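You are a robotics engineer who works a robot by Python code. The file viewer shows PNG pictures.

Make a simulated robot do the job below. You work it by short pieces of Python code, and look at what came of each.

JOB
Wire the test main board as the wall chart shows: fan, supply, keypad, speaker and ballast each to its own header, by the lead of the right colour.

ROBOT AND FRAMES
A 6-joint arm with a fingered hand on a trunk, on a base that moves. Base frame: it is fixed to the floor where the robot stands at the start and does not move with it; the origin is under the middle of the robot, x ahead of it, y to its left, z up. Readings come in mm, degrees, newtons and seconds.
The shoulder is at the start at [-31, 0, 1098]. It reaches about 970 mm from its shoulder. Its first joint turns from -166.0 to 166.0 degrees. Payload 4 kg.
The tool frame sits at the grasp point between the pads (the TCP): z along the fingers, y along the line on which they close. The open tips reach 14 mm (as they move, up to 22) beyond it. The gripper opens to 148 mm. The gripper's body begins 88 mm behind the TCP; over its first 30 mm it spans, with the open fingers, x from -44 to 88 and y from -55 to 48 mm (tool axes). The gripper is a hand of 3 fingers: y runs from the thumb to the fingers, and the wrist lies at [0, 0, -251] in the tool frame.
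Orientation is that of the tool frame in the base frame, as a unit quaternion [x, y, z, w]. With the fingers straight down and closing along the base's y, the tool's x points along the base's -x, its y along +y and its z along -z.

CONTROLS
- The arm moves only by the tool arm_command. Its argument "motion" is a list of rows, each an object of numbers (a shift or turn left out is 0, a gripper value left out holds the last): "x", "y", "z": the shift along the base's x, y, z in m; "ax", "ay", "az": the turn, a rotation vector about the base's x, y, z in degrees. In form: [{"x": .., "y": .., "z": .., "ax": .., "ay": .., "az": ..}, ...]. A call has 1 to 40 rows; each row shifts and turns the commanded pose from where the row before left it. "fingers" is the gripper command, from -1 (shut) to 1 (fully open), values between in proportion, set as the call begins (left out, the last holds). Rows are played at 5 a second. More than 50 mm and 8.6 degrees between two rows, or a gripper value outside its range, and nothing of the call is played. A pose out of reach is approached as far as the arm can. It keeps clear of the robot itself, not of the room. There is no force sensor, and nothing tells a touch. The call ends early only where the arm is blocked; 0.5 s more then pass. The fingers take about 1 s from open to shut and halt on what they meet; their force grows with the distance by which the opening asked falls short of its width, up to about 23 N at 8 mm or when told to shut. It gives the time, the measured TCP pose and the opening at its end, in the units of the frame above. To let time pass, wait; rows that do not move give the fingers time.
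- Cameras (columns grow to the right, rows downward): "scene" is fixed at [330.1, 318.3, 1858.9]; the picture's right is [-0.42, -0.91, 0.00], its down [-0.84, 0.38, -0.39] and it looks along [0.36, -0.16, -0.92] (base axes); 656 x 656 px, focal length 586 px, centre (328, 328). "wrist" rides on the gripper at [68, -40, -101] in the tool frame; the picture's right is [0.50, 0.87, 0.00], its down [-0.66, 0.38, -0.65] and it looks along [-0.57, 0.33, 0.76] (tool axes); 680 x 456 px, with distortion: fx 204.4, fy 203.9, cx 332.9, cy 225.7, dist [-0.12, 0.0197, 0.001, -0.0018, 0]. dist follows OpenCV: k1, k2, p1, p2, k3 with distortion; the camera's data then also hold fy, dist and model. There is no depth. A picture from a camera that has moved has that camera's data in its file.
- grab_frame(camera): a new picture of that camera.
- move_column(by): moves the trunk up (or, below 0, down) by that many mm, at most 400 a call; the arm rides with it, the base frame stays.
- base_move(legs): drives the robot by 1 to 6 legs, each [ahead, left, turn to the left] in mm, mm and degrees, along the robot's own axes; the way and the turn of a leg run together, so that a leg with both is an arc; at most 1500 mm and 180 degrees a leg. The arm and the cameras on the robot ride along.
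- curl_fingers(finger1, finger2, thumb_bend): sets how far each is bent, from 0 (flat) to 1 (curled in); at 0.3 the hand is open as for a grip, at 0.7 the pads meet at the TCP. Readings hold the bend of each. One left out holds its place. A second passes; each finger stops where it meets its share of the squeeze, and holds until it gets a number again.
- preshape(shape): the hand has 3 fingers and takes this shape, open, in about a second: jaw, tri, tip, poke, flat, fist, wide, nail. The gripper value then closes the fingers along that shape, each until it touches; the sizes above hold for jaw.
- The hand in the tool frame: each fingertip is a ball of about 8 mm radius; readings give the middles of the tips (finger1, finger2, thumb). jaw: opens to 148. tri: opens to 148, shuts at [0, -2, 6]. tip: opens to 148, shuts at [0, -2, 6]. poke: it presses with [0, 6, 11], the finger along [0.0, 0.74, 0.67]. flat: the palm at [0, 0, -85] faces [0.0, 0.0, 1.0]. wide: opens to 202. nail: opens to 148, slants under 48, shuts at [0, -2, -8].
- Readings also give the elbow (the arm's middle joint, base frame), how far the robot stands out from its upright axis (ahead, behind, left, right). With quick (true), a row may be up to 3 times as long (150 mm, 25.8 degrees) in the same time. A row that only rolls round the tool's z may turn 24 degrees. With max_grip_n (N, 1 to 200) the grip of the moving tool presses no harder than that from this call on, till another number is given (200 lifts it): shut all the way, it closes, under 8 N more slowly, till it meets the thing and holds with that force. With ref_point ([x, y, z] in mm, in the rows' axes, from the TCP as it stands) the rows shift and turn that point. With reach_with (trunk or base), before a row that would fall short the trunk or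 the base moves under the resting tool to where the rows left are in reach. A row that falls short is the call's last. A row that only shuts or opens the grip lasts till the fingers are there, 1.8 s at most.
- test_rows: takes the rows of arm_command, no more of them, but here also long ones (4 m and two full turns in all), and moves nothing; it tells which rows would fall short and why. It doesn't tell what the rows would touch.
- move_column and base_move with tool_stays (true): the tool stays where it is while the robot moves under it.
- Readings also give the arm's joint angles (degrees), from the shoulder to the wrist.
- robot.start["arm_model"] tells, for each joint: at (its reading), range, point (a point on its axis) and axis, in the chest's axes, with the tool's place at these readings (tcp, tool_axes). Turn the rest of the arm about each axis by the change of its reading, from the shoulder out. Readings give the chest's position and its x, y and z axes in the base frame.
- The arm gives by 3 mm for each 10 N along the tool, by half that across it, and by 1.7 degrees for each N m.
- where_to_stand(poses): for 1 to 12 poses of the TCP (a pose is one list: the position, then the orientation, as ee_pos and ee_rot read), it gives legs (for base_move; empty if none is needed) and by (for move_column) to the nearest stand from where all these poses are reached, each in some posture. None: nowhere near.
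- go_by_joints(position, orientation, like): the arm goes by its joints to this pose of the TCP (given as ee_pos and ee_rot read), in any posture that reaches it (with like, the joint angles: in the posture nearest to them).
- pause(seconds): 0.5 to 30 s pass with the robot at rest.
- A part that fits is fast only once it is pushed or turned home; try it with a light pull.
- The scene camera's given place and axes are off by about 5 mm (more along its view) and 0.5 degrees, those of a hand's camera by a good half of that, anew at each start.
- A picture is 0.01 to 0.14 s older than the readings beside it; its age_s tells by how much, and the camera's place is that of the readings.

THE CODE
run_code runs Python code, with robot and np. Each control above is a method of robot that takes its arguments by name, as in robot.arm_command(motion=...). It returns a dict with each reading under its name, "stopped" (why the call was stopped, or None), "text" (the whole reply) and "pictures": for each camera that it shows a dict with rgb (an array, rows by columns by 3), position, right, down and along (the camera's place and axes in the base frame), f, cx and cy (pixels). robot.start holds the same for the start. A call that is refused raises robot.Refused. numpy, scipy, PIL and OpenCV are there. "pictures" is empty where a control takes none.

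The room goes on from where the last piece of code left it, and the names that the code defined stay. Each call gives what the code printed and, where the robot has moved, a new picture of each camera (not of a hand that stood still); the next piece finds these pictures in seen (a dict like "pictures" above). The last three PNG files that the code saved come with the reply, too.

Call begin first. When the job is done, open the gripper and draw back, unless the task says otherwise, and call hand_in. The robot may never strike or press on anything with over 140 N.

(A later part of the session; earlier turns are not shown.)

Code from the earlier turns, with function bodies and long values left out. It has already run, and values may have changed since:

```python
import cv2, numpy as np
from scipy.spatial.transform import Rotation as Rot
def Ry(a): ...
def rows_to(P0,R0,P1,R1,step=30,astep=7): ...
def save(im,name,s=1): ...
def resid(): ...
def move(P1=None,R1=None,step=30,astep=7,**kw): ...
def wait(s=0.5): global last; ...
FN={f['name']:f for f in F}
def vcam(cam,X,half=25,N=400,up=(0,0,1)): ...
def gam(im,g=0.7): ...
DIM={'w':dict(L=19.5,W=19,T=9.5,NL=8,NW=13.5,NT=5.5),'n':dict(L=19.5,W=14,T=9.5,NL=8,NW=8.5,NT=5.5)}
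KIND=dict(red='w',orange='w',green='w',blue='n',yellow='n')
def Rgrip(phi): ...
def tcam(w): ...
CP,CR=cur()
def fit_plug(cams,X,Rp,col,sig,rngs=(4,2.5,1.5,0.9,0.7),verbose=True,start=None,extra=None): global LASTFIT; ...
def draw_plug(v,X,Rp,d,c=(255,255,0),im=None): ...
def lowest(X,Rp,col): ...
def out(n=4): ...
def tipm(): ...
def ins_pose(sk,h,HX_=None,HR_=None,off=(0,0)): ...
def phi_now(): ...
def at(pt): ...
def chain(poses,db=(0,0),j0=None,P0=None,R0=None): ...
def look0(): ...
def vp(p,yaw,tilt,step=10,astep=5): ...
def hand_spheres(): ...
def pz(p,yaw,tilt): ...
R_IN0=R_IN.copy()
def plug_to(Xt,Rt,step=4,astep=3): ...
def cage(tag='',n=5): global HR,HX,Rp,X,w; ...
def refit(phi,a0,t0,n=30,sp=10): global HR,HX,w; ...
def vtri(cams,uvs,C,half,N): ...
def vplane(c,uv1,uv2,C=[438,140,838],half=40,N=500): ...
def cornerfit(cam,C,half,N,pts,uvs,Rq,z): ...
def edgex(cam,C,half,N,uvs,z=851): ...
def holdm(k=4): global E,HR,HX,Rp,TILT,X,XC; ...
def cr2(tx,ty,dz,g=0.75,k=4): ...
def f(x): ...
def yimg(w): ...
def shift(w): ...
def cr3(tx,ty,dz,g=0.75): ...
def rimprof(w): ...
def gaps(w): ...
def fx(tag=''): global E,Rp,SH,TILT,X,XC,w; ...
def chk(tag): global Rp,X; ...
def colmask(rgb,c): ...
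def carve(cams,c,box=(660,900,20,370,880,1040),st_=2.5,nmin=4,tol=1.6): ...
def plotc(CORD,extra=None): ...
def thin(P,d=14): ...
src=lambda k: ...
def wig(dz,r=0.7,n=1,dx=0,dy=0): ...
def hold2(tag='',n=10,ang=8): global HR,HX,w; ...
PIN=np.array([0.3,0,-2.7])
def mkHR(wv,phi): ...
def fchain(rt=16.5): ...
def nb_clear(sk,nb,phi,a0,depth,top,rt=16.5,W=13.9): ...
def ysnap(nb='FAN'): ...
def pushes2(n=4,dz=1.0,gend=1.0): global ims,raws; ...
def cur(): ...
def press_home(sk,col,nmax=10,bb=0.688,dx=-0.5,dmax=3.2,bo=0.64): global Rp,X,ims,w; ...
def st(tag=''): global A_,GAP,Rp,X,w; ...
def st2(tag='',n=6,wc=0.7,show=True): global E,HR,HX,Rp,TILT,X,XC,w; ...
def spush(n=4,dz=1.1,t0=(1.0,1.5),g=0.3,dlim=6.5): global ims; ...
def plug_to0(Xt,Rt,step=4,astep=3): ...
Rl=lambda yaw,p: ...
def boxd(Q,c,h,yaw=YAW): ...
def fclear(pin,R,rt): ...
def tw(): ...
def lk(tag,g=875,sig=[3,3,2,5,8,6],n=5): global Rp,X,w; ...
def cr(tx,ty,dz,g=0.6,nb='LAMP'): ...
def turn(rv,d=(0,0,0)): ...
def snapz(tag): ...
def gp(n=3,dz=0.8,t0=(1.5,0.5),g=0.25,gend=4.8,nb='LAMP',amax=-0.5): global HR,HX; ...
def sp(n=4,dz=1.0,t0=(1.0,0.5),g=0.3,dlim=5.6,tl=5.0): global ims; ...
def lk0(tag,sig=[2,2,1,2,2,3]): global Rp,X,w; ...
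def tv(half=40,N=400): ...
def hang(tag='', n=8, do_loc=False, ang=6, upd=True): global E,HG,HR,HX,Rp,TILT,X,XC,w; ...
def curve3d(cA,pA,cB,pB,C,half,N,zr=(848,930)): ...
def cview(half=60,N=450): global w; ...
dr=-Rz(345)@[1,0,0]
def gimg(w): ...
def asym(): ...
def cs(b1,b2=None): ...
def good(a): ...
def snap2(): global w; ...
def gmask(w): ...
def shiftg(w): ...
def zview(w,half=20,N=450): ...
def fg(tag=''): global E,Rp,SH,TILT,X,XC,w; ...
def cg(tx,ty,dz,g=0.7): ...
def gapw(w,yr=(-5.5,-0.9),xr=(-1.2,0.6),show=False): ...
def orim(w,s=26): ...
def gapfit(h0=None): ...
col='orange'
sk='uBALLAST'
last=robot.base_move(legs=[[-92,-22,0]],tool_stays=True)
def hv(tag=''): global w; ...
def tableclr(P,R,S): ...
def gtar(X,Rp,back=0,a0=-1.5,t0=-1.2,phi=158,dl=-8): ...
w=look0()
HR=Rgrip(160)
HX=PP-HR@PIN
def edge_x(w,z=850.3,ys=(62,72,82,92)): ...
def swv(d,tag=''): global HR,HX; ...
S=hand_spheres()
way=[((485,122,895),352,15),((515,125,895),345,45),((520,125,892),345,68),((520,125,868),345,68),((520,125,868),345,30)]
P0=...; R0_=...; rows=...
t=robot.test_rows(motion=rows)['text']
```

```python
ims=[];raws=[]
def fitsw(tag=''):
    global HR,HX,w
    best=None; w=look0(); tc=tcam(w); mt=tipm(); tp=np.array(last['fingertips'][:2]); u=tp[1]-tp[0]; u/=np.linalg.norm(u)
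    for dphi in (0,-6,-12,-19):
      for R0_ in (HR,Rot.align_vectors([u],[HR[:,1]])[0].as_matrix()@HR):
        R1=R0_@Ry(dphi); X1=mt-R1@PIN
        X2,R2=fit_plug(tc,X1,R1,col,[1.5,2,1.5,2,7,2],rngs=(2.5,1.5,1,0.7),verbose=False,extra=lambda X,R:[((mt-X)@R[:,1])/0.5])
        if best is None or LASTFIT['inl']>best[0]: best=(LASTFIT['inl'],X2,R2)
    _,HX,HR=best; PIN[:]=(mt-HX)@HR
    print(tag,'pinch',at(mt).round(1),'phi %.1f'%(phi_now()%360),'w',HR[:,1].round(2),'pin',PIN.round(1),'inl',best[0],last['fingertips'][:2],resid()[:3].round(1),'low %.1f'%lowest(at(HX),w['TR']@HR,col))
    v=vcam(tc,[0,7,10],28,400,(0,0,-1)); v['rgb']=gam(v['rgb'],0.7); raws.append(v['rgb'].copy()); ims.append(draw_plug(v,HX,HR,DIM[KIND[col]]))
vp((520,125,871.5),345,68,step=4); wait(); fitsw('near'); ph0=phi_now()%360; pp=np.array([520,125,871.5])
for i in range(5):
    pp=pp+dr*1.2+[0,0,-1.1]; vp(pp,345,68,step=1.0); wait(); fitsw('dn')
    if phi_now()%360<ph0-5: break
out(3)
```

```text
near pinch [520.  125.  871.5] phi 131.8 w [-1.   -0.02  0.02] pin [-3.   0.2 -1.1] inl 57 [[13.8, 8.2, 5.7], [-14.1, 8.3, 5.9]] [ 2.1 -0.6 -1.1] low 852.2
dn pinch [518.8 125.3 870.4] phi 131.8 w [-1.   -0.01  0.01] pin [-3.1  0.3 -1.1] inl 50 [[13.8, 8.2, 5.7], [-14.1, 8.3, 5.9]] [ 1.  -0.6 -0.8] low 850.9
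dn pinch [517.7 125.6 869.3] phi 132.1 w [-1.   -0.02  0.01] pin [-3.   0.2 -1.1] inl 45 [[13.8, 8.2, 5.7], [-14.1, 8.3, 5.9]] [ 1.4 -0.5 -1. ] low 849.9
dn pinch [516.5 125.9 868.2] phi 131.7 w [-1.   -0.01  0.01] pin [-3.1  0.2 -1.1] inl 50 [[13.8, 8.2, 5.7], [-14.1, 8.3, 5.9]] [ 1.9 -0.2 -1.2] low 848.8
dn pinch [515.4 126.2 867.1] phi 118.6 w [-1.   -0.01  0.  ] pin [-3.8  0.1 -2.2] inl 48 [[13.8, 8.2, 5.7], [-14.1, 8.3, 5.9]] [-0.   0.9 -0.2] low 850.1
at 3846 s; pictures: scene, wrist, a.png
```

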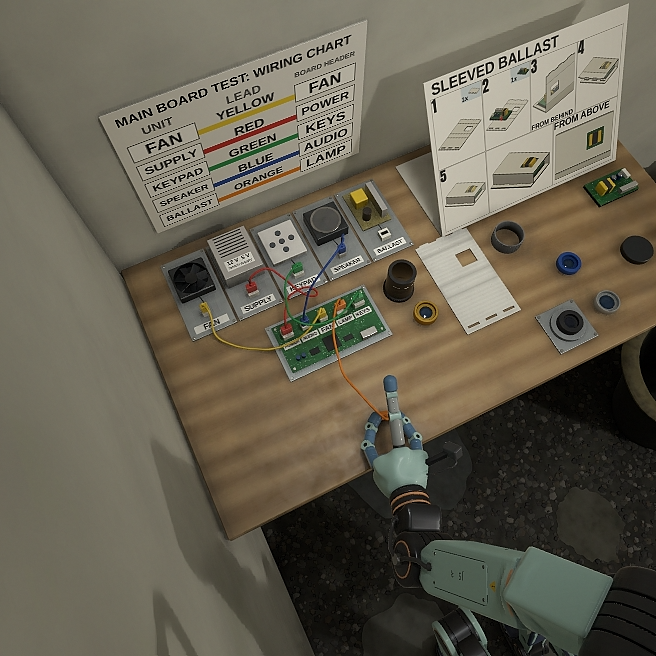

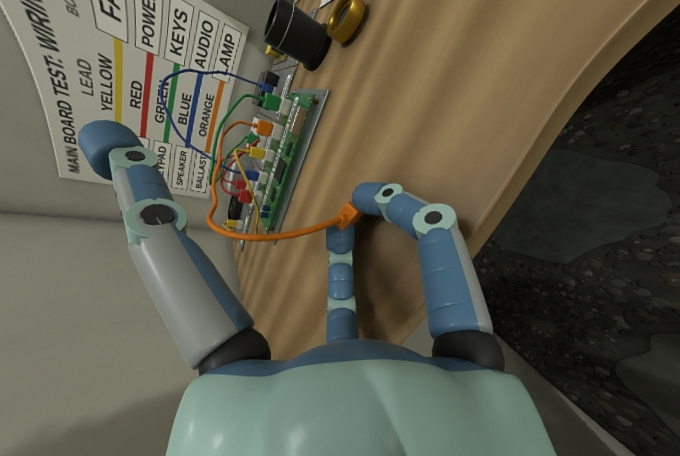

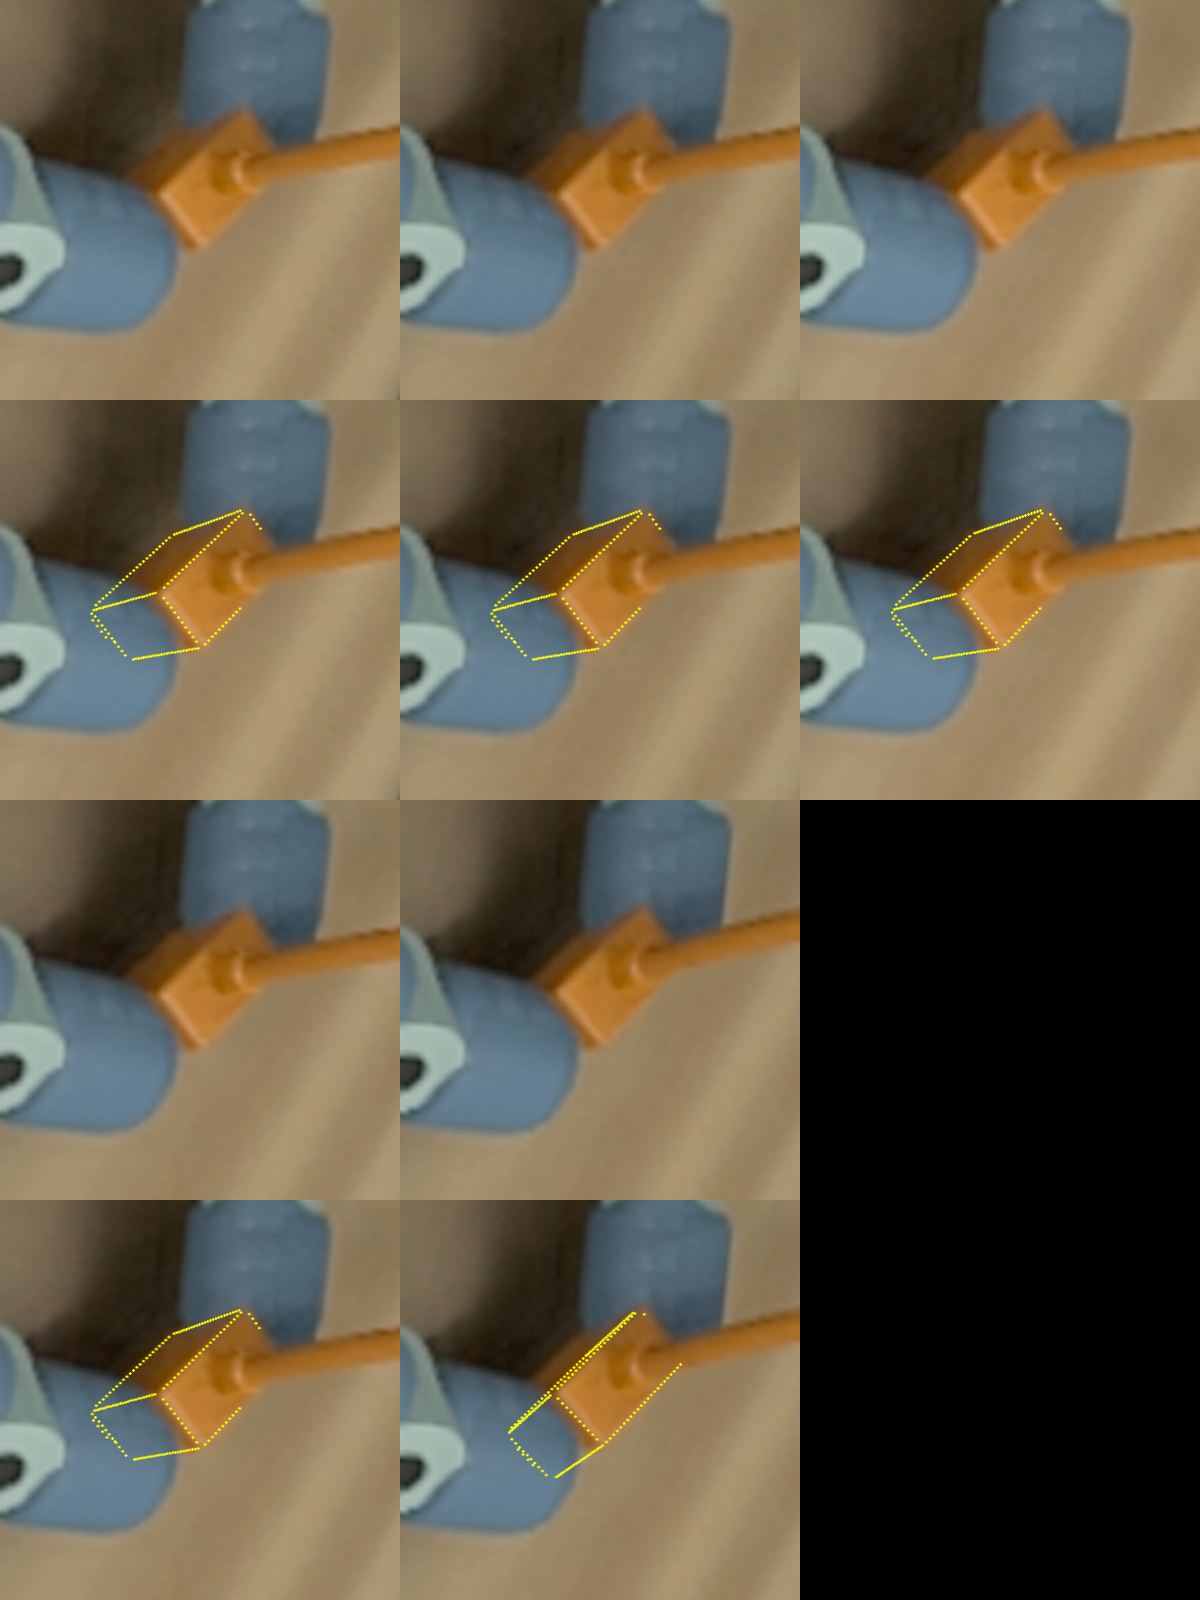

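```python
ims=[];raws=[]; PIN[:]=[-2.9,0,-1.1]; HR=Rgrip(129); HX=tipm()-HR@PIN
def fitsw(tag='',dphis=(2,-3,-8,-13,-19)):
    global HR,HX,w
    best=None; w=look0(); tc=tcam(w); mt=tipm(); tp=np.array(last['fingertips'][:2]); u=tp[1]-tp[0]; u/=np.linalg.norm(u); P0=PIN.copy()
    for dphi in dphis:
        R1=Rot.align_vectors([u],[HR[:,1]])[0].as_matrix()@HR@Ry(dphi); X1=mt-R1@PIN
        X2,R2=fit_plug(tc,X1,R1,col,[1.5,2,1.5,2,7,2],rngs=(2,1.3,0.9,0.7),verbose=False,extra=lambda X,R:((mt-X)@R-P0*[1,0,1])/[0.35,0.3,0.25])
        if best is None or LASTFIT['inl']>best[0]: best=(LASTFIT['inl'],X2,R2)
    _,HX,HR=best; PIN[:]=(mt-HX)@HR
    print(tag,'pinch',at(mt).round(1),'phi %.1f'%(phi_now()%360),'w',HR[:,1].round(2),'pin',PIN.round(1),'inl',best[0],last['fingertips'][:2],resid()[:3].round(1),'low %.1f'%lowest(at(HX),w['TR']@HR,col))
    v=vcam(tc,[0,7,10],28,400,(0,0,-1)); v['rgb']=gam(v['rgb'],0.7); raws.append(v['rgb'].copy()); ims.append(draw_plug(v,HX,HR,DIM[KIND[col]]))
pp=pp+dr*1.5+[0,0,-0.9]; vp(pp,345,68,step=1.0); wait(); fitsw('dn')
for tl in (62,56,50):
    pp=pp+dr*0.8; vp(pp,345,tl,step=1.0,astep=1.5); wait(); fitsw('tilt%d'%tl)
    if abs(PIN[2])>3 or abs(HR[1,1])>0.12 or resid()[2]>3.5: break
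out(4)
```

```text
dn pinch [513.9 126.6 866.2] phi 123.9 w [-1.   -0.03  0.02] pin [-2.9  0.1 -1.3] inl 43 [[13.8, 8.2, 5.7], [-14.1, 8.3, 5.9]] [-0.9  0.4 -0.3] low 848.2
tilt62 pinch [513.7 126.5 866.4] phi 110.8 w [-1.   -0.04  0.04] pin [-3.   0.  -1.5] inl 36 [[13.8, 8.2, 5.7], [-13.8, 7.4, 6.9]] [ 0.6 -0.  -0.2] low 849.9
tilt56 pinch [513.4 126.6 866.6] phi 111.0 w [-1.    0.01  0.02] pin [-3.   0.1 -1.2] inl 40 [[13.9, 7.2, 6.1], [-13.8, 7.4, 6.9]] [ 0.6  0.  -0.1] low 848.6
tilt50 pinch [512.6 126.3 866.7] phi 110.3 w [-1.    0.03  0.02] pin [-2.9  0.  -0.9] inl 36 [[14.8, 6.8, 6.0], [-13.8, 7.4, 6.9]] [0.8 0.2 0.5] low 847.5
at 3853 s; pictures: scene, wrist, a.png
```

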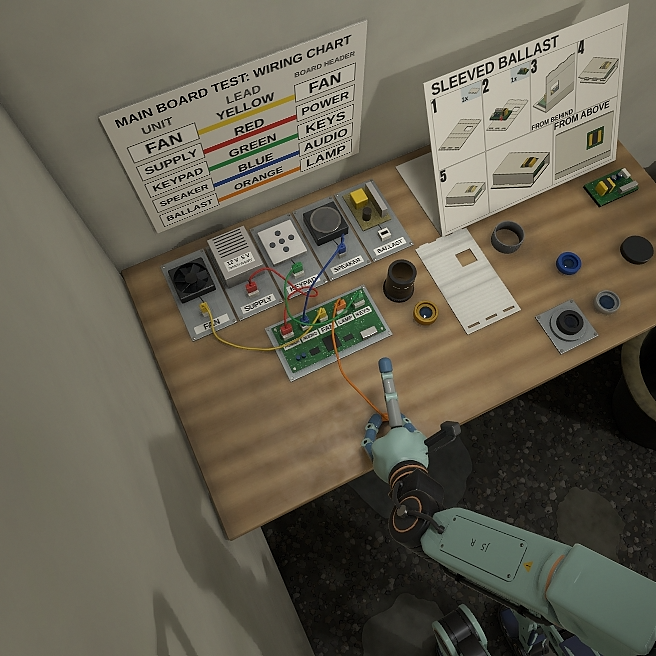

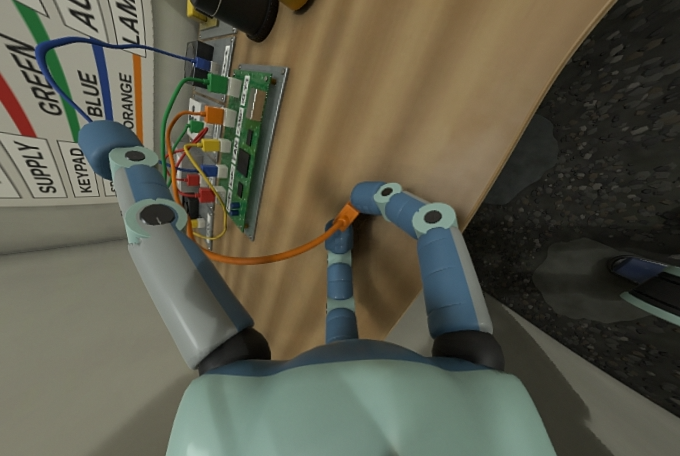

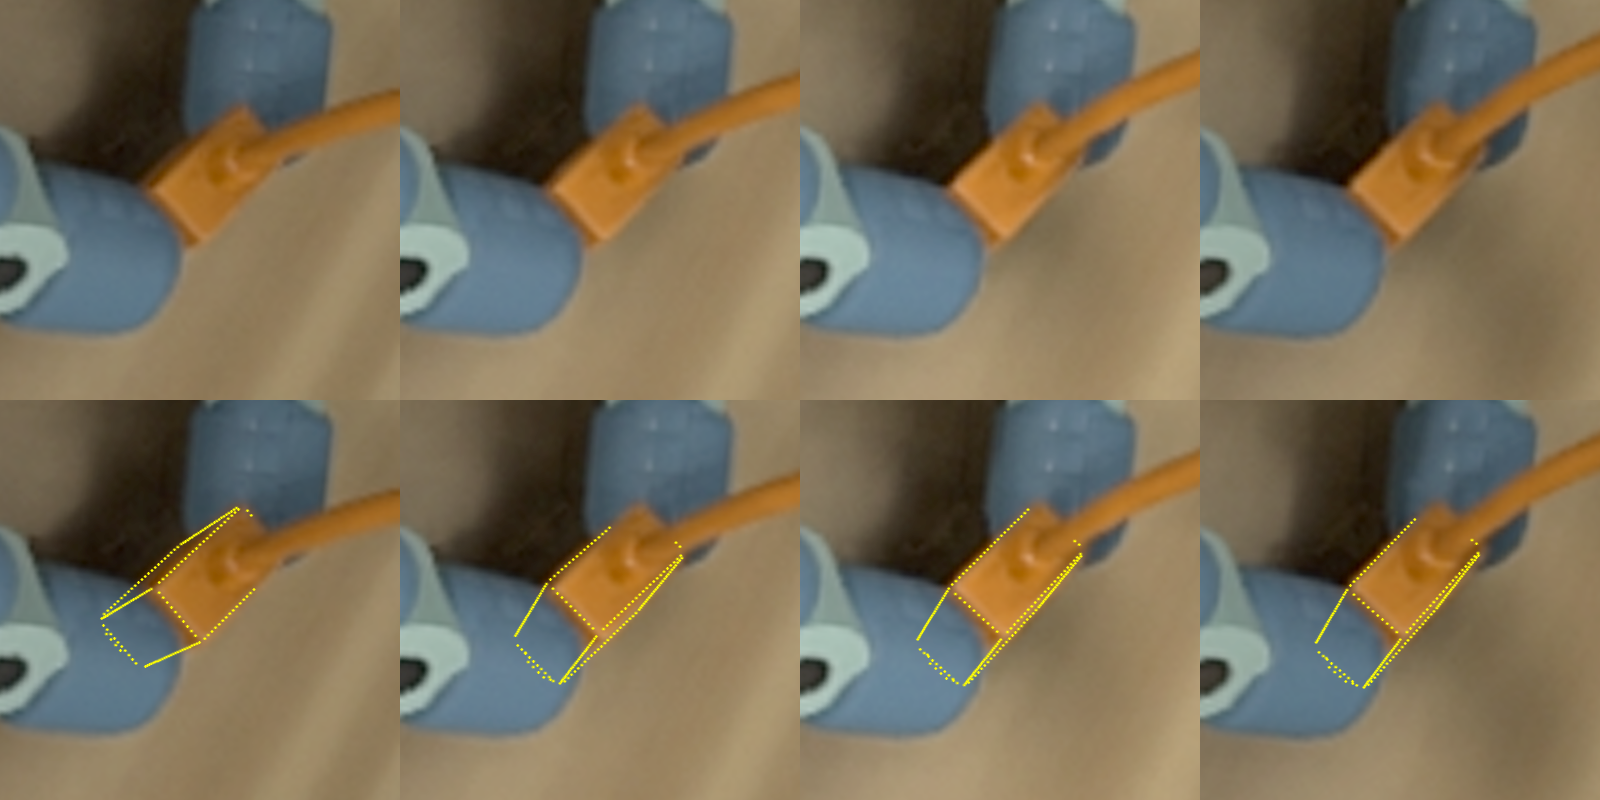

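```python
import inspect
ims=[];raws=[]
for tl in (44,38):
    pp=pp+dr*0.8; vp(pp,345,tl,step=1.0,astep=1.5); wait(); fitsw(tl)
out(2)
```

```text
44 pinch [511.9 126.5 866.5] phi 110.6 w [-1.    0.03  0.03] pin [-2.9 -0.  -0.8] inl 33 [[14.8, 6.8, 6.0], [-13.8, 7.4, 6.9]] [0.6 0.4 0.9] low 846.6
38 pinch [511.4 127.3 867.3] phi 111.2 w [-1.   -0.03  0.  ] pin [-2.8 -0.  -0.8] inl 37 [[14.4, 6.9, 5.8], [-14.6, 6.1, 5.8]] [0.9 0.1 1. ] low 847.0
at 3856 s; pictures: scene, wrist, a.png
```

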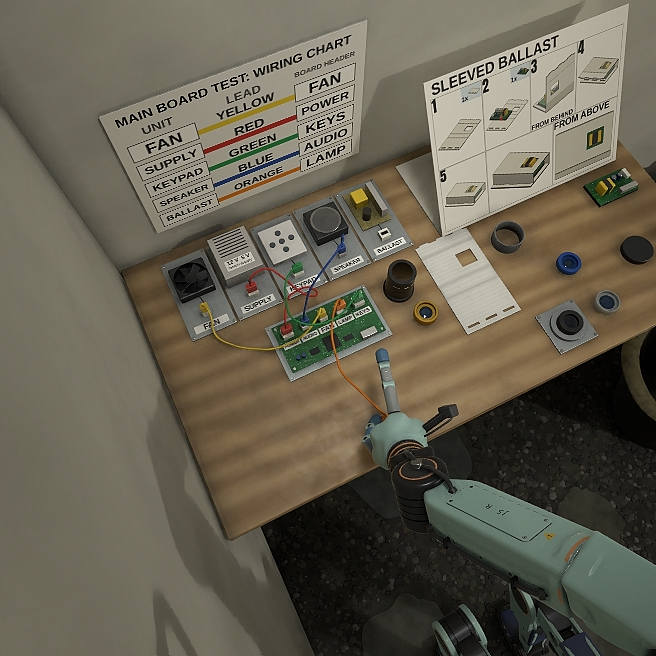

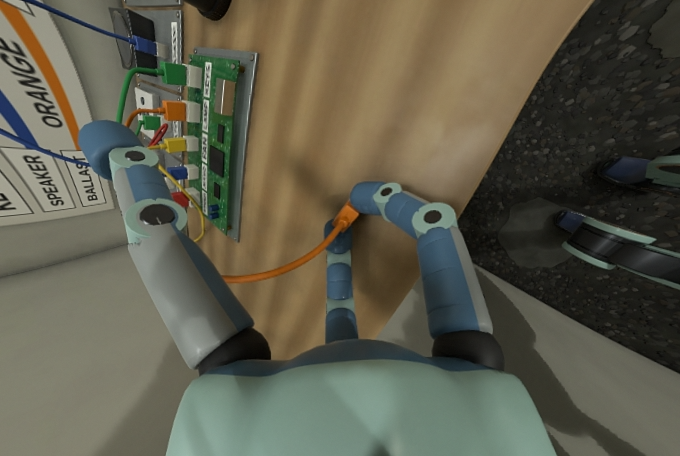

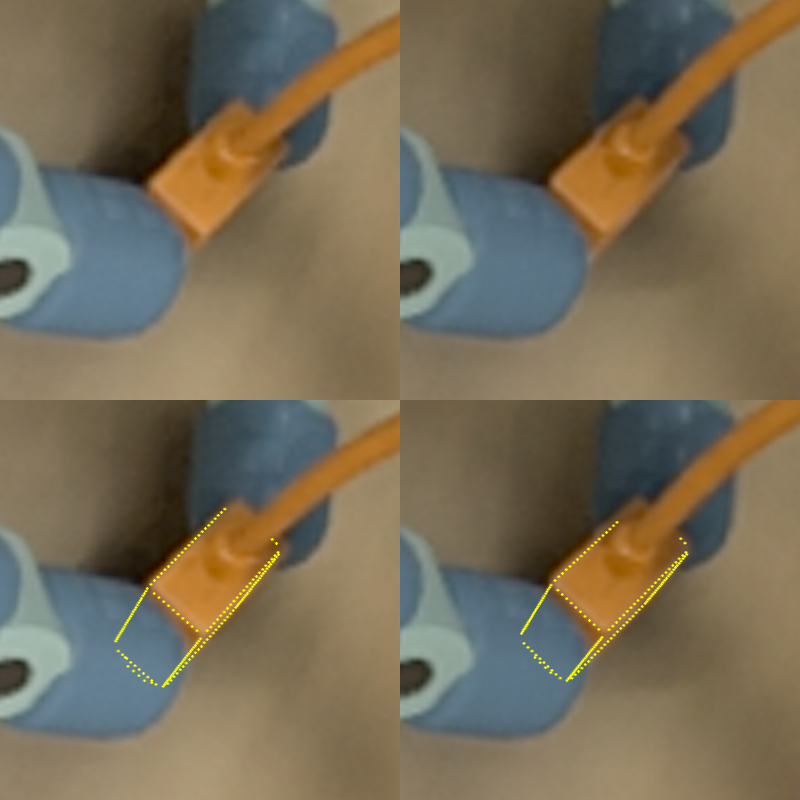

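```python
print(DIM)
refit(105,0,-1,n=40,sp=12)
```

```text
{'w': {'L': np.float64(19.930228218617323), 'W': np.float64(18.864347746207276), 'T': np.float64(9.593018615028017), 'NL': np.float64(7.7142315614795915), 'NW': np.float64(12.856745992419429), 'NT': np.float64(5.710079642027661)}, 'n': {'L': np.float64(19.930228218617323), 'W': np.float64(13.864347746207276), 'T': np.float64(9.593018615028017), 'NL': np.float64(7.7142315614795915), 'NW': np.float64(7.8567459924194285), 'NT': np.float64(5.710079642027661)}, 's': {'L': np.float64(19.930228218617323), 'W': np.float64(9.593018615028017), 'T': np.float64(13.864347746207276), 'NL': np.float64(7.7142315614795915), 'NW': np.float64(5.710079642027661), 'NT': np.float64(7.8567459924194285)}, 'S': {'L': np.float64(19.930228218617323), 'W': np.float64(9.593018615028017), 'T': np.float64(18.864347746207276), 'NL': np.float64(7.7142315614795915), 'NW': np.float64(5.710079642027661), 'NT': np.float64(12.856745992419429)}}
42 phi 111.0 [[-1.9, -14.3, -1.1], [-0.5, 14.7, -0.8]] [-1.   -0.03 -0.05]
42 phi 111.0 [[-2.4, -14.6, -1.0], [-0.5, 14.4, -0.8]] [-1.   -0.05 -0.06]
43 phi 110.3 [[4.3, -14.4, -1.3], [1.9, 14.5, -0.8]] [-1.    0.02  0.07]
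45 phi 110.5 [[-0.7, -14.3, -1.2], [2.6, 14.6, -0.8]] [-0.99 -0.05 -0.11]
at 3856 s; pictures: a.png
```

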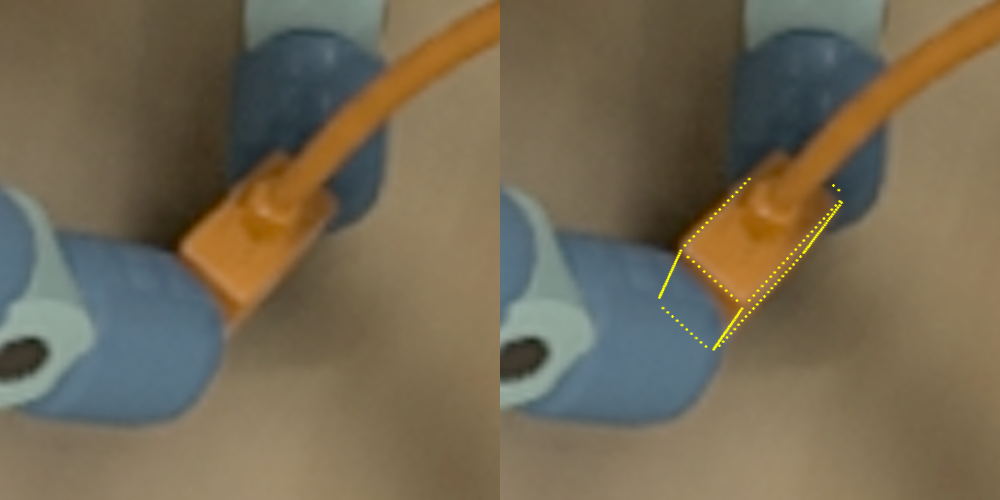

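```python
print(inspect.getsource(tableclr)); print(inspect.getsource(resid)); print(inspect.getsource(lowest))
for tl,z in ((60,866),(60,861),(64,861),(56,862)):
    P_,R_=pz([511,127,z],345,tl); print(tl,z,tableclr(P_,R_))
PIN[:]=[1,0,-1]
pp=np.array([511.,127.3,873]); vp(pp,345,38,step=2); vp(pp,345,60,step=2,astep=3); wait()
ims=[];raws=[]
hold2('lift',n=16)
out(1)
```

```text
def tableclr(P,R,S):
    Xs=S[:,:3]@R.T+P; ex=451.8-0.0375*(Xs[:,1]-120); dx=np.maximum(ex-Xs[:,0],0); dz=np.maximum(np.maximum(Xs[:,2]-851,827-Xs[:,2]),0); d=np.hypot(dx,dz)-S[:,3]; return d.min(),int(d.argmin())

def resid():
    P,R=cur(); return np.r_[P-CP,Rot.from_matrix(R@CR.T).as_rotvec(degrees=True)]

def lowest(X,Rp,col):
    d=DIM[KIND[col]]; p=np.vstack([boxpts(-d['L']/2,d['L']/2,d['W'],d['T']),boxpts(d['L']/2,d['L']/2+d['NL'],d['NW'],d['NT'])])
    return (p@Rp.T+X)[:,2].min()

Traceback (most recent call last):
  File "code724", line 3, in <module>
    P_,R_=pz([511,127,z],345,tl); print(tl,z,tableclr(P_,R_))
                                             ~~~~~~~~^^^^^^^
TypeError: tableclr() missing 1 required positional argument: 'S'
at 3856 s; pictures: none, as the robot has not moved
```

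```python
import re
S=hand_spheres()
for tl,z in ((60,866),(60,861),(64,861),(56,862)):
    P_,R_=pz([511,127,z],345,tl); print(tl,z,tableclr(P_,R_,S))
PIN[:]=[0,0,-1]; HX=tipm()-HR@PIN
pp=np.array([511.,127.3,875]); vp(pp,345,38,step=2); wait(); w1=look0(); vp(pp,345,60,step=2,astep=3); wait()
ims=[];raws=[]
refit(110,0,-1,n=40,sp=6); print(last['fingertips'],last['bend'])
```

```text
60 866 (np.float64(8.169134295108961), 5)
60 861 (np.float64(3.169134295108961), 5)
64 861 (np.float64(3.2133719625038566), 5)
56 862 (np.float64(4.119200722949245), 5)
50 phi 117.8 [[2.3, -14.5, -0.9], [-0.3, 14.6, 0.1]] [-0.99  0.06  0.09]
51 phi 117.8 [[1.4, -14.6, -0.9], [1.9, 14.6, 0.1]] [-1.    0.01 -0.01]
52 phi 117.2 [[3.2, -14.6, -0.9], [2.5, 14.6, 0.2]] [-1.    0.03  0.03]
54 phi 117.8 [[0.8, -14.6, -0.8], [1.7, 14.6, 0.0]] [-1.   -0.   -0.02]
[[14.4, 6.9, 5.8], [-14.8, 6.5, 6.5], [0.3, -118.0, -19.1]] [0.66, 0.66, 0.14]
at 3861 s; pictures: scene, wrist, a.png
```

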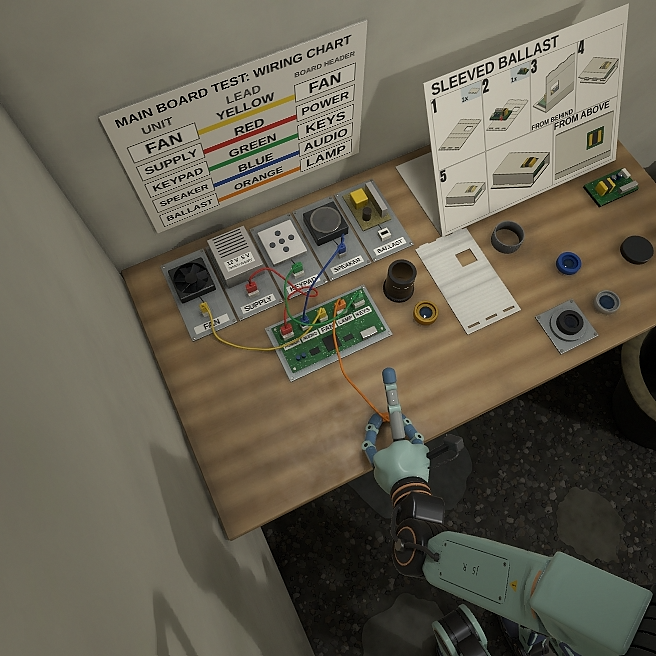

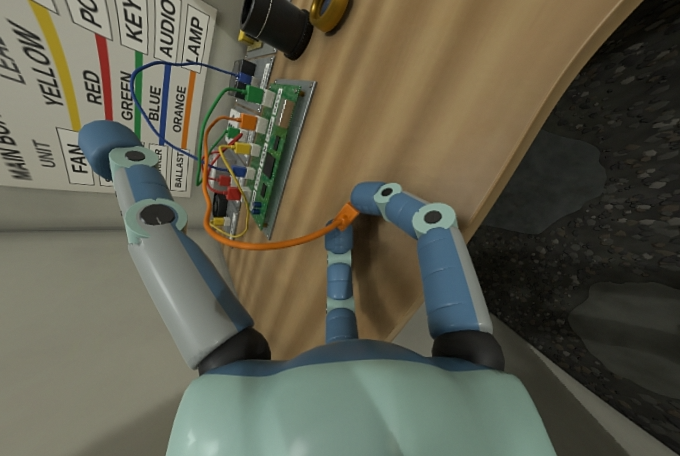

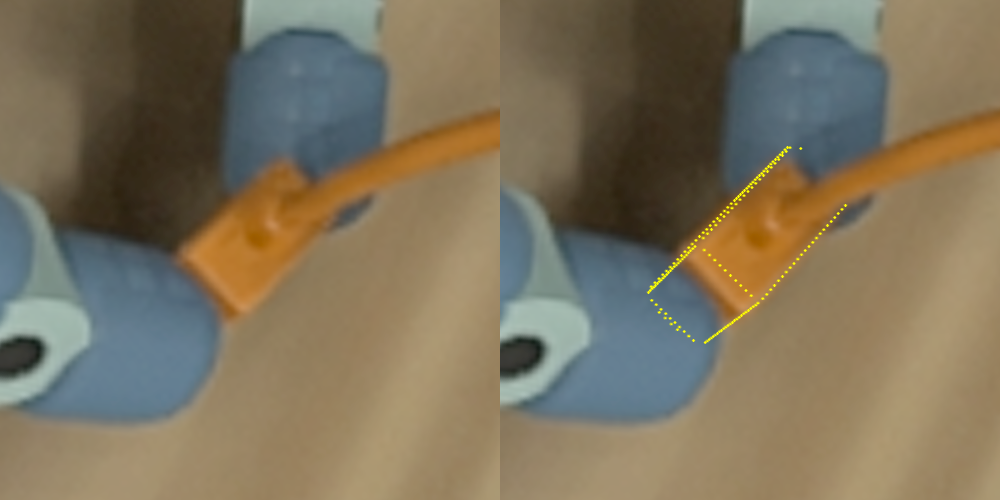

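```python
PIN[:]=[-2.6,0,-0.9]; HR=Rgrip(116); HX=tipm()-HR@PIN; PP=tipm(); ims=[];raws=[]
def arcp(e,N0=np.array([522.,124.3,850.5]),L=20.3):
    e=np.radians(e); return N0+dr*(L*np.cos(e)-2.85*np.sin(e))+[0,0,L*np.sin(e)+2.85*np.cos(e)]
vp(arcp(56)+[0,0,2],345,60,step=2); wait()
for e in (54,47,40,33):
    pp=arcp(e); vp(pp,345,60,step=1.0); wait(); fitsw('e%d'%e)
    if abs(PIN[2])>3 or abs(HR[1,1])>0.12 or resid()[2]>3.5: break
out(4)
```

```text
e54 pinch [512.7 126.8 868.6] phi 110.7 w [-1.   -0.04  0.03] pin [-2.6  0.  -0.9] inl 41 [[14.4, 6.9, 5.8], [-14.8, 6.5, 6.5]] [0.3 0.1 0.6] low 851.6
e47 pinch [510.6 127.3 867.3] phi 110.9 w [-1.   -0.01  0.03] pin [-2.6 -0.  -0.8] inl 39 [[14.4, 6.9, 5.8], [-14.8, 6.5, 6.5]] [-1.1  1.4 -0.1] low 850.3
e40 pinch [508.8 127.8 865.7] phi 111.8 w [-1.   -0.01  0.01] pin [-2.5 -0.  -0.6] inl 35 [[14.4, 6.9, 5.8], [-14.8, 6.5, 6.5]] [-1.2  1.   0.3] low 848.5
e33 pinch [507.  127.9 863.8] phi 105.1 w [-1.   -0.02  0.04] pin [-2.3 -0.2 -0.5] inl 50 [[15.2, 7.1, 6.0], [-14.8, 6.5, 6.5]] [-1.1  0.4  0.9] low 848.0
at 3867 s; pictures: scene, wrist, a.png
```

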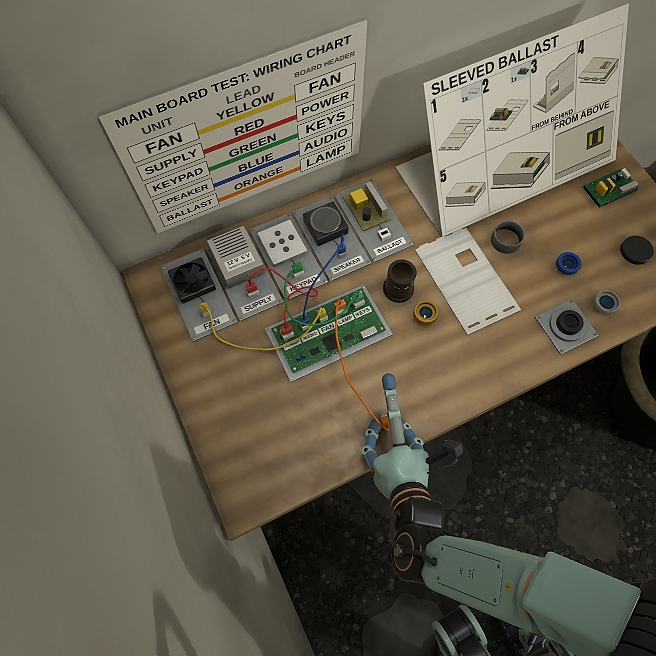

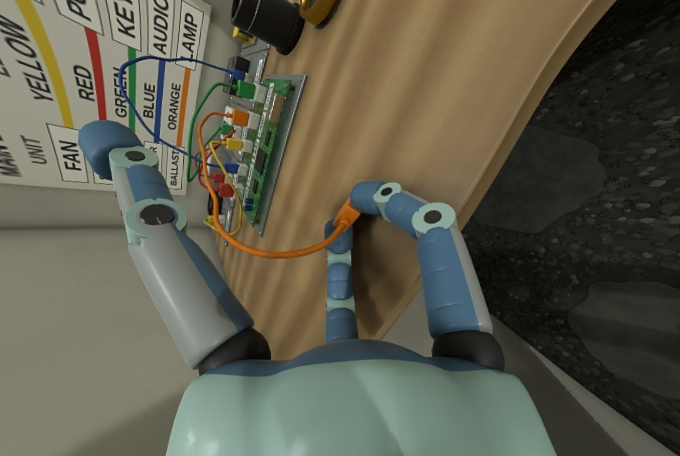

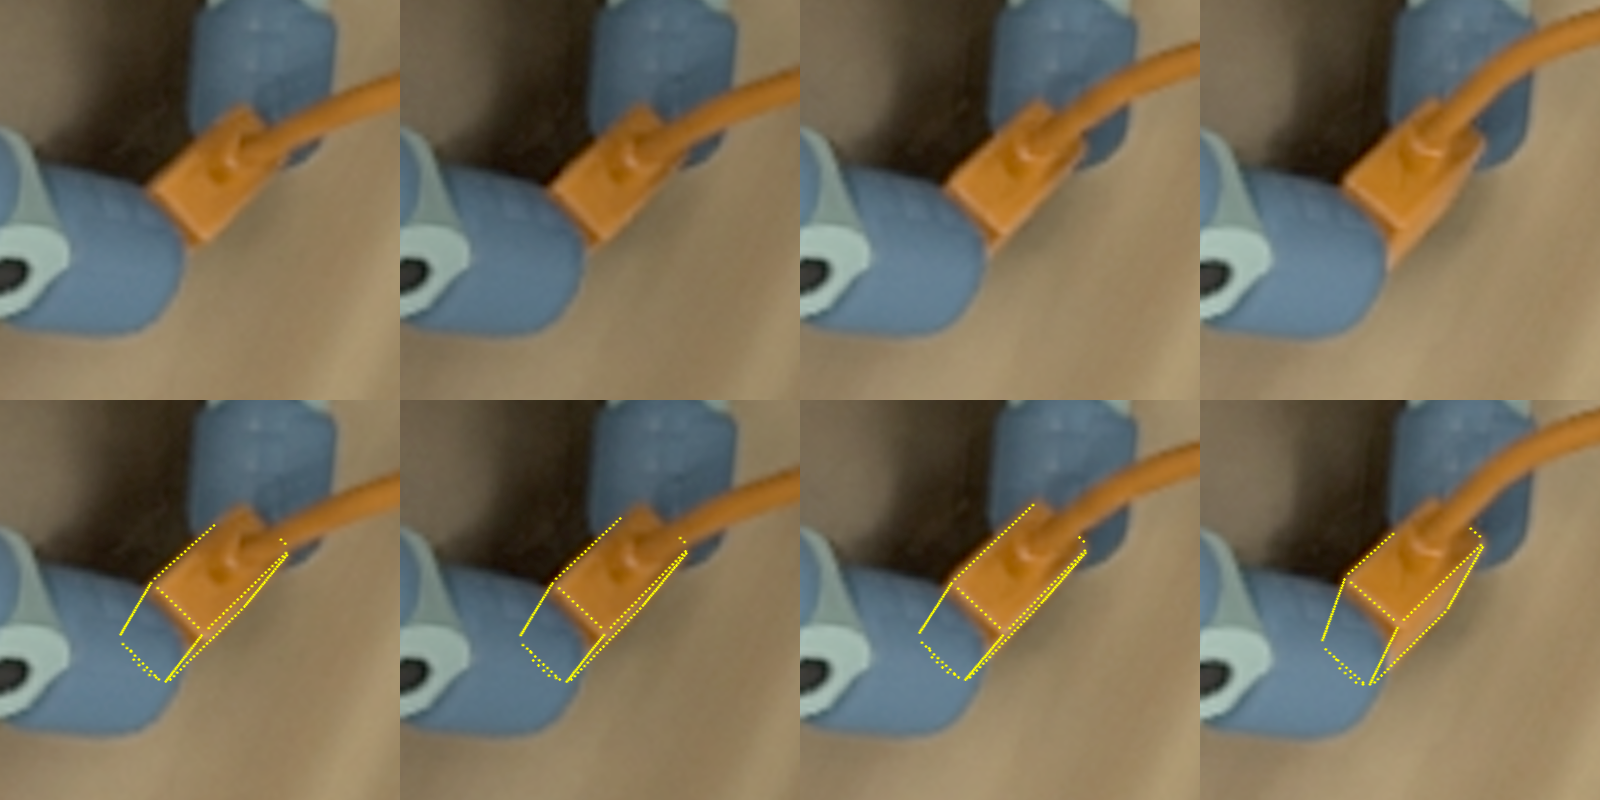

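```python
ims=[];raws=[]
for d_,dz,tl in ((1.4,-1.5,60),(1.3,-1.5,60),(0.4,0,56),(0.4,0,52)):
    pp=pp+dr*d_+[0,0,dz]; vp(pp,345,tl,step=1.0,astep=1.5); wait(); fitsw('t%d'%tl)
    if abs(PIN[2])>3 or abs(HR[1,1])>0.12 or resid()[2]>3.5 or phi_now()<87: break
out(4)
```

```text
t60 pinch [505.3 127.8 862.7] phi 101.3 w [-1.   -0.03  0.  ] pin [-2.  -0.3 -0.4] inl 46 [[15.2, 7.1, 6.0], [-13.7, 6.0, 5.7]] [-0.3  1.8  0.9] low 847.8
t60 pinch [503.9 128.9 861.4] phi 93.5 w [-1.   -0.03  0.01] pin [-1.9 -0.2 -0.4] inl 61 [[13.8, 7.0, 5.3], [-13.7, 6.0, 5.7]] [-1.   1.2  1.1] low 848.5
t56 pinch [503.6 129.  861.5] phi 87.4 w [-1.   -0.04  0.01] pin [-1.6 -0.1 -0.3] inl 66 [[13.8, 7.0, 5.3], [-13.7, 6.0, 5.7]] [-1.1  1.6 -1.3] low 849.1
t52 pinch [503.2 129.1 861.5] phi 82.3 w [-1.   -0.03 -0.  ] pin [-1.4 -0.1 -0.3] inl 67 [[13.8, 7.0, 5.3], [-13.7, 6.0, 5.7]] [-1.4  1.4 -1.5] low 849.4
at 3873 s; pictures: scene, wrist, a.png
```

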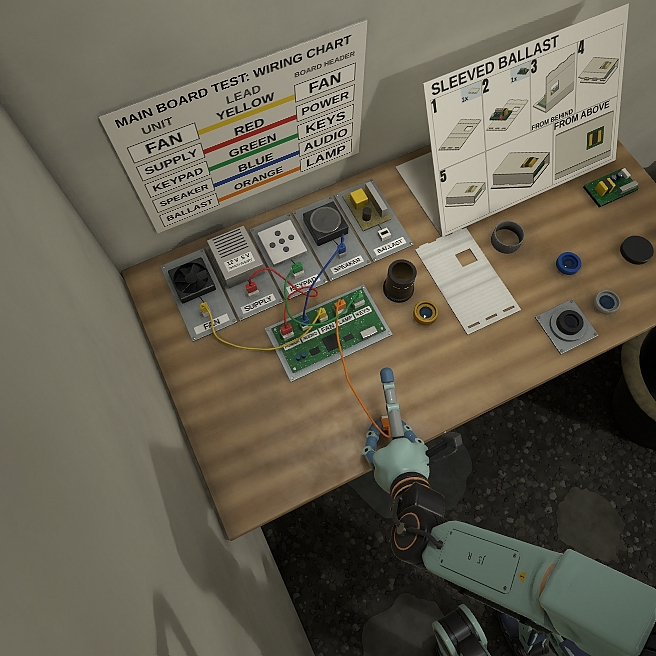

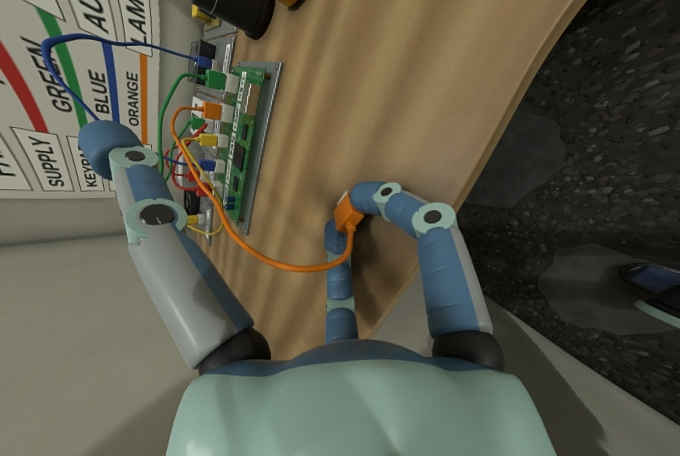

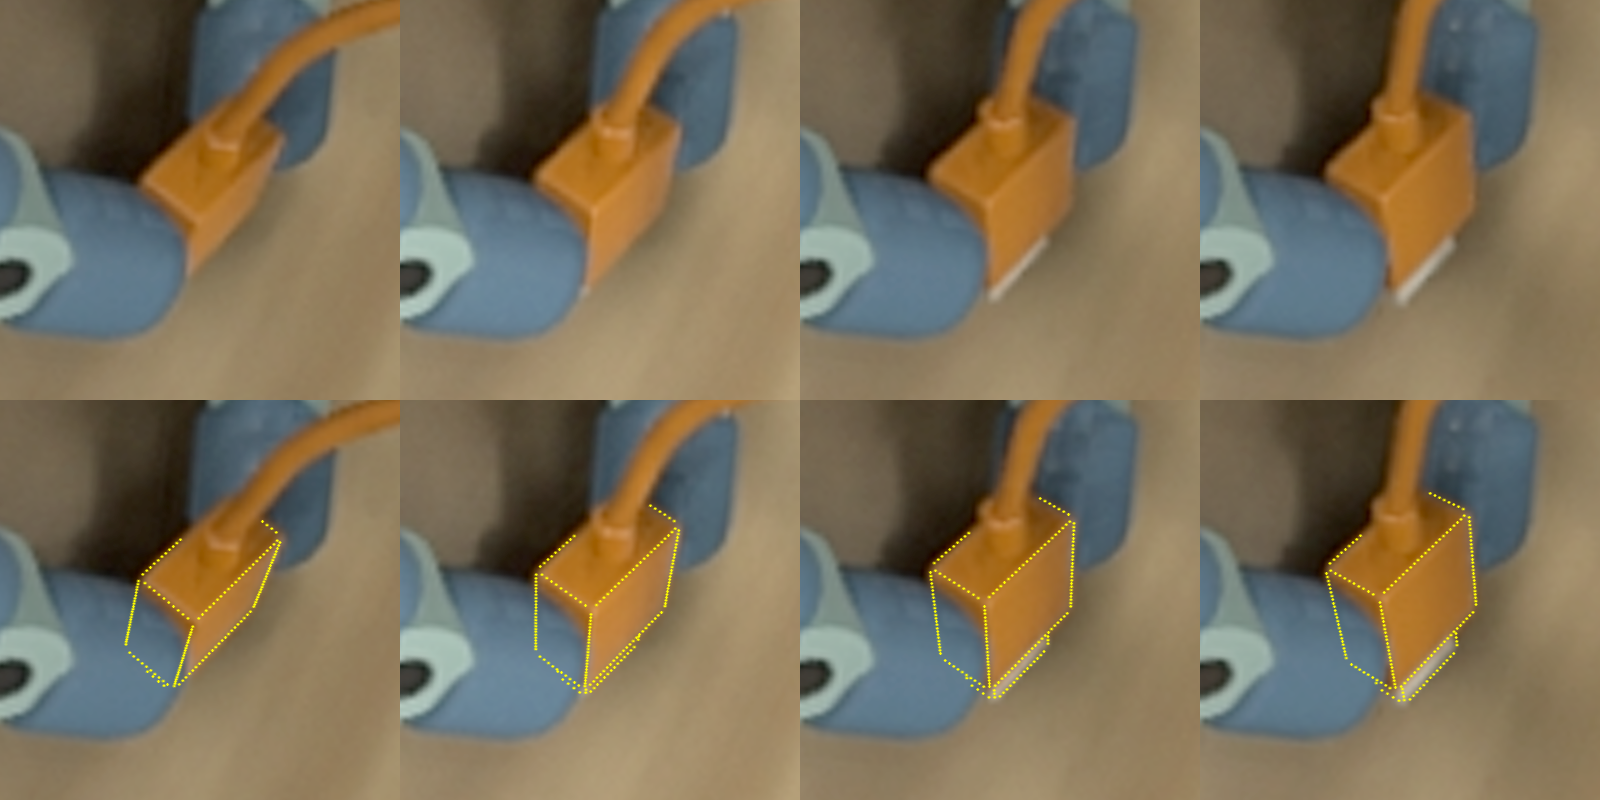

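```python
ims=[];raws=[]
pp=pp+[0.5,0,5]; vp(pp,345,52,step=1.5); wait(); fitsw('up',dphis=(8,4,0))
vp((515,120,890),345,30,step=5,astep=4); wait(); hold2('up2',n=8,ang=4)
out(2)
print(R_IN0.round(3), last['joint angles'])
```

```text
up pinch [503.4 129.  866.3] phi 93.2 w [-1.   -0.04  0.02] pin [-1.6 -0.  -0.5] inl 64 [[13.8, 7.0, 5.3], [-13.3, 6.7, 5.4]] [ 0.6  1.2 -2. ] low 851.7
up2 phi 93.0 w [-1.    0.01  0.04] tips [[-0.6, -13.4, -1.1], [-1.6, 13.7, -0.5]] inl 56 X [514.5 120.3 888.5] [-20.3  62.9  -5.4] [[13.8, 7.0, 5.3], [-13.3, 6.7, 5.4]] d [-1.3  0.7 -0.7]
[[ 0.    0.04 -1.  ]
 [ 0.   -1.   -0.04]
 [-1.    0.    0.  ]] [-19.4, 14.0, 0.0, 104.0, -40.8, 31.9, -114.0]
at 3876 s; pictures: scene, wrist, a.png
```

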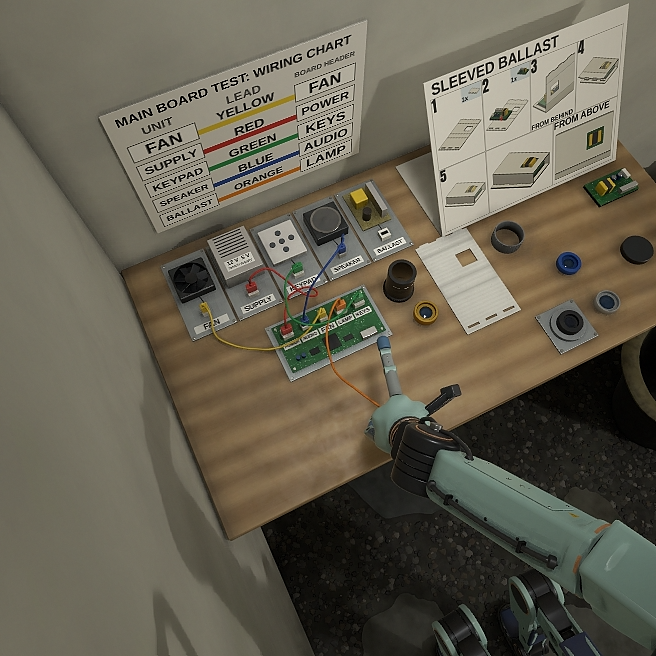

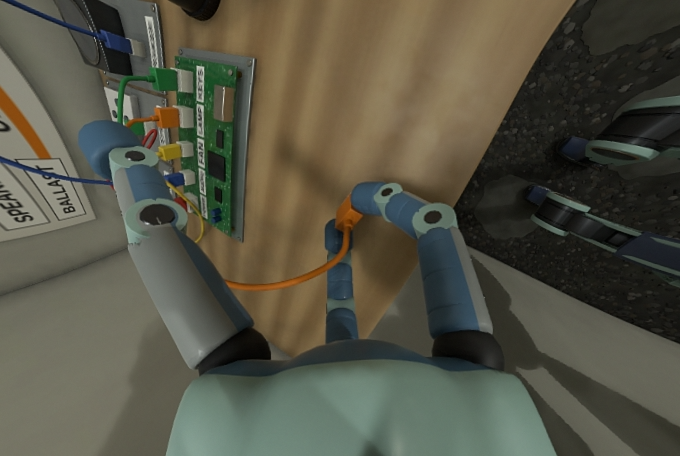

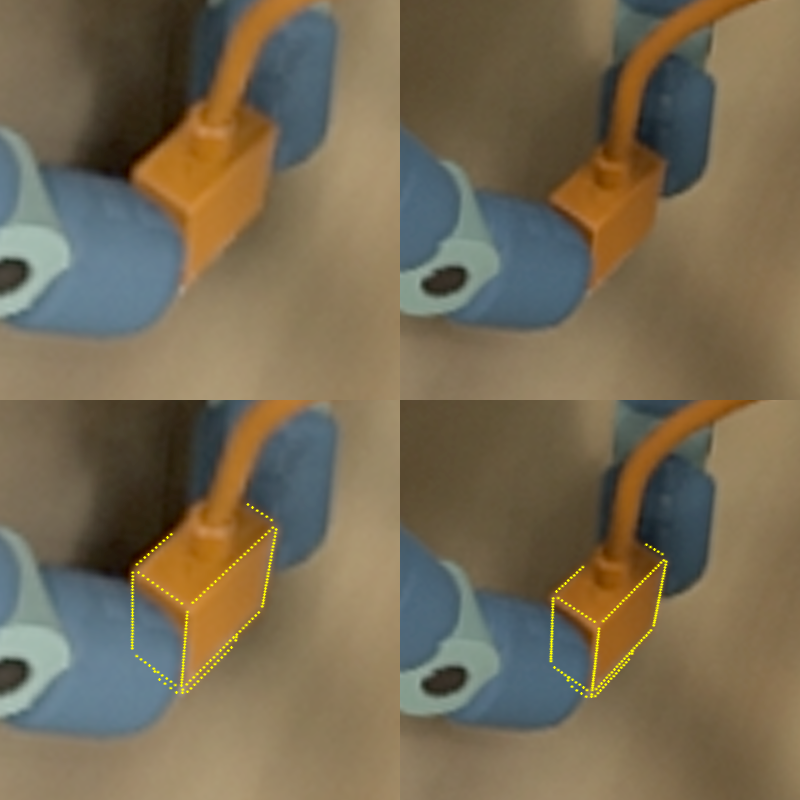

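```python
am=robot.start['arm_model']
print(am if len(str(am))<2500 else str(am)[:2500])
print(last['robot x, y, heading'],last.get('chest'))
P_,R_=ins_pose(sk,0); print(P_.round(1),R_.round(2))
S=hand_spheres(); print(S.round(0).tolist())
```

```text
{'at': [-29.78, -9.16, 0.0, 106.52, -4.55, 74.96, -59.32], 'range': [[-164.0, 164.0], [-84.0, 118.0], [0.0, 0.0], [2.0, 147.0], [-164.0, 164.0], [-115.0, 115.0], [-172.0, 172.0]], 'point': [[30.0, 0.0, -167.5], [30.0, 0.0, 0.0], [14.5, -8.9, 110.9], [10.9, -10.9, 375.7], [110.3, 46.0, 399.2], [312.6, 161.7, 369.1], [323.4, 161.7, 299.9]], 'axis': [[0.0, 0.0, -1.0], [-0.4966, 0.868, 0.0], [0.0, 0.0, 0.0], [-0.4966, 0.868, 0.0], [0.8608, 0.4925, -0.1283], [-0.5039, 0.8602, -0.0787], [0.1542, -0.0001, -0.988]], 'slides': [False, False, False, False, False, False, False], 'tcp': [351.3, 161.7, 121.4], 'tool_axes': [[-0.988, 0.0002, -0.1542], [0.0002, 1.0, 0.0], [0.1542, -0.0001, -0.988]]}
[-24.7, -5.5, 1.2] None
[841.8 -35.4 890.7] [[-0.03  1.   -0.05]
 [ 1.    0.03 -0.04]
 [-0.04 -0.05 -1.  ]]
[[75.0, -48.0, -106.0, 17.0], [55.0, -35.0, -120.0, 14.0], [0.0, 0.0, -115.0, 54.0], [0.0, 0.0, -170.0, 50.0], [0.0, 0.0, -251.0, 62.0], [14.0, 7.0, 5.0, 8.0], [19.0, 10.0, -3.0, 8.0], [23.0, 13.0, -11.0, 9.0], [33.0, 19.0, -24.0, 9.0], [43.0, 25.0, -38.0, 10.0], [40.0, 23.0, -54.0, 10.0], [36.0, 21.0, -72.0, 10.0], [-13.0, 7.0, 5.0, 8.0], [-18.0, 10.0, -3.0, 8.0], [-23.0, 12.0, -11.0, 9.0], [-33.0, 19.0, -24.0, 9.0], [-43.0, 25.0, -38.0, 10.0], [-40.0, 23.0, -54.0, 10.0], [-36.0, 21.0, -72.0, 10.0], [0.0, -118.0, -19.0, 8.0], [0.0, -118.0, -27.0, 8.0], [0.0, -118.0, -35.0, 9.0], [0.0, -96.0, -37.0, 9.0], [0.0, -75.0, -38.0, 10.0], [0.0, -63.0, -54.0, 10.0], [0.0, -50.0, -72.0, 10.0]]
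at 3876 s; pictures: none, as the robot has not moved
```

```python
sc=seen['scene']; im=sc['rgb']
save(cv2.resize(im[40:280,330:520],None,fx=5,fy=5,interpolation=cv2.INTER_CUBIC),'a.png')
print(list(FN.keys()))
```

```text
['POWER', 'AUDIO', 'FAN', 'LAMP', 'KEYS', 'uSUPPLY', 'uKEYPAD', 'uSPEAKER', 'uFAN', 'uBALLAST', 'sPOWER', 'sAUDIO', 'sFAN', 'sLAMP', 'sKEYS', 'suFAN', 'suSUPPLY', 'suKEYPAD', 'suSPEAKER', 'suBALLAST']
at 3876 s; pictures: a.png
```

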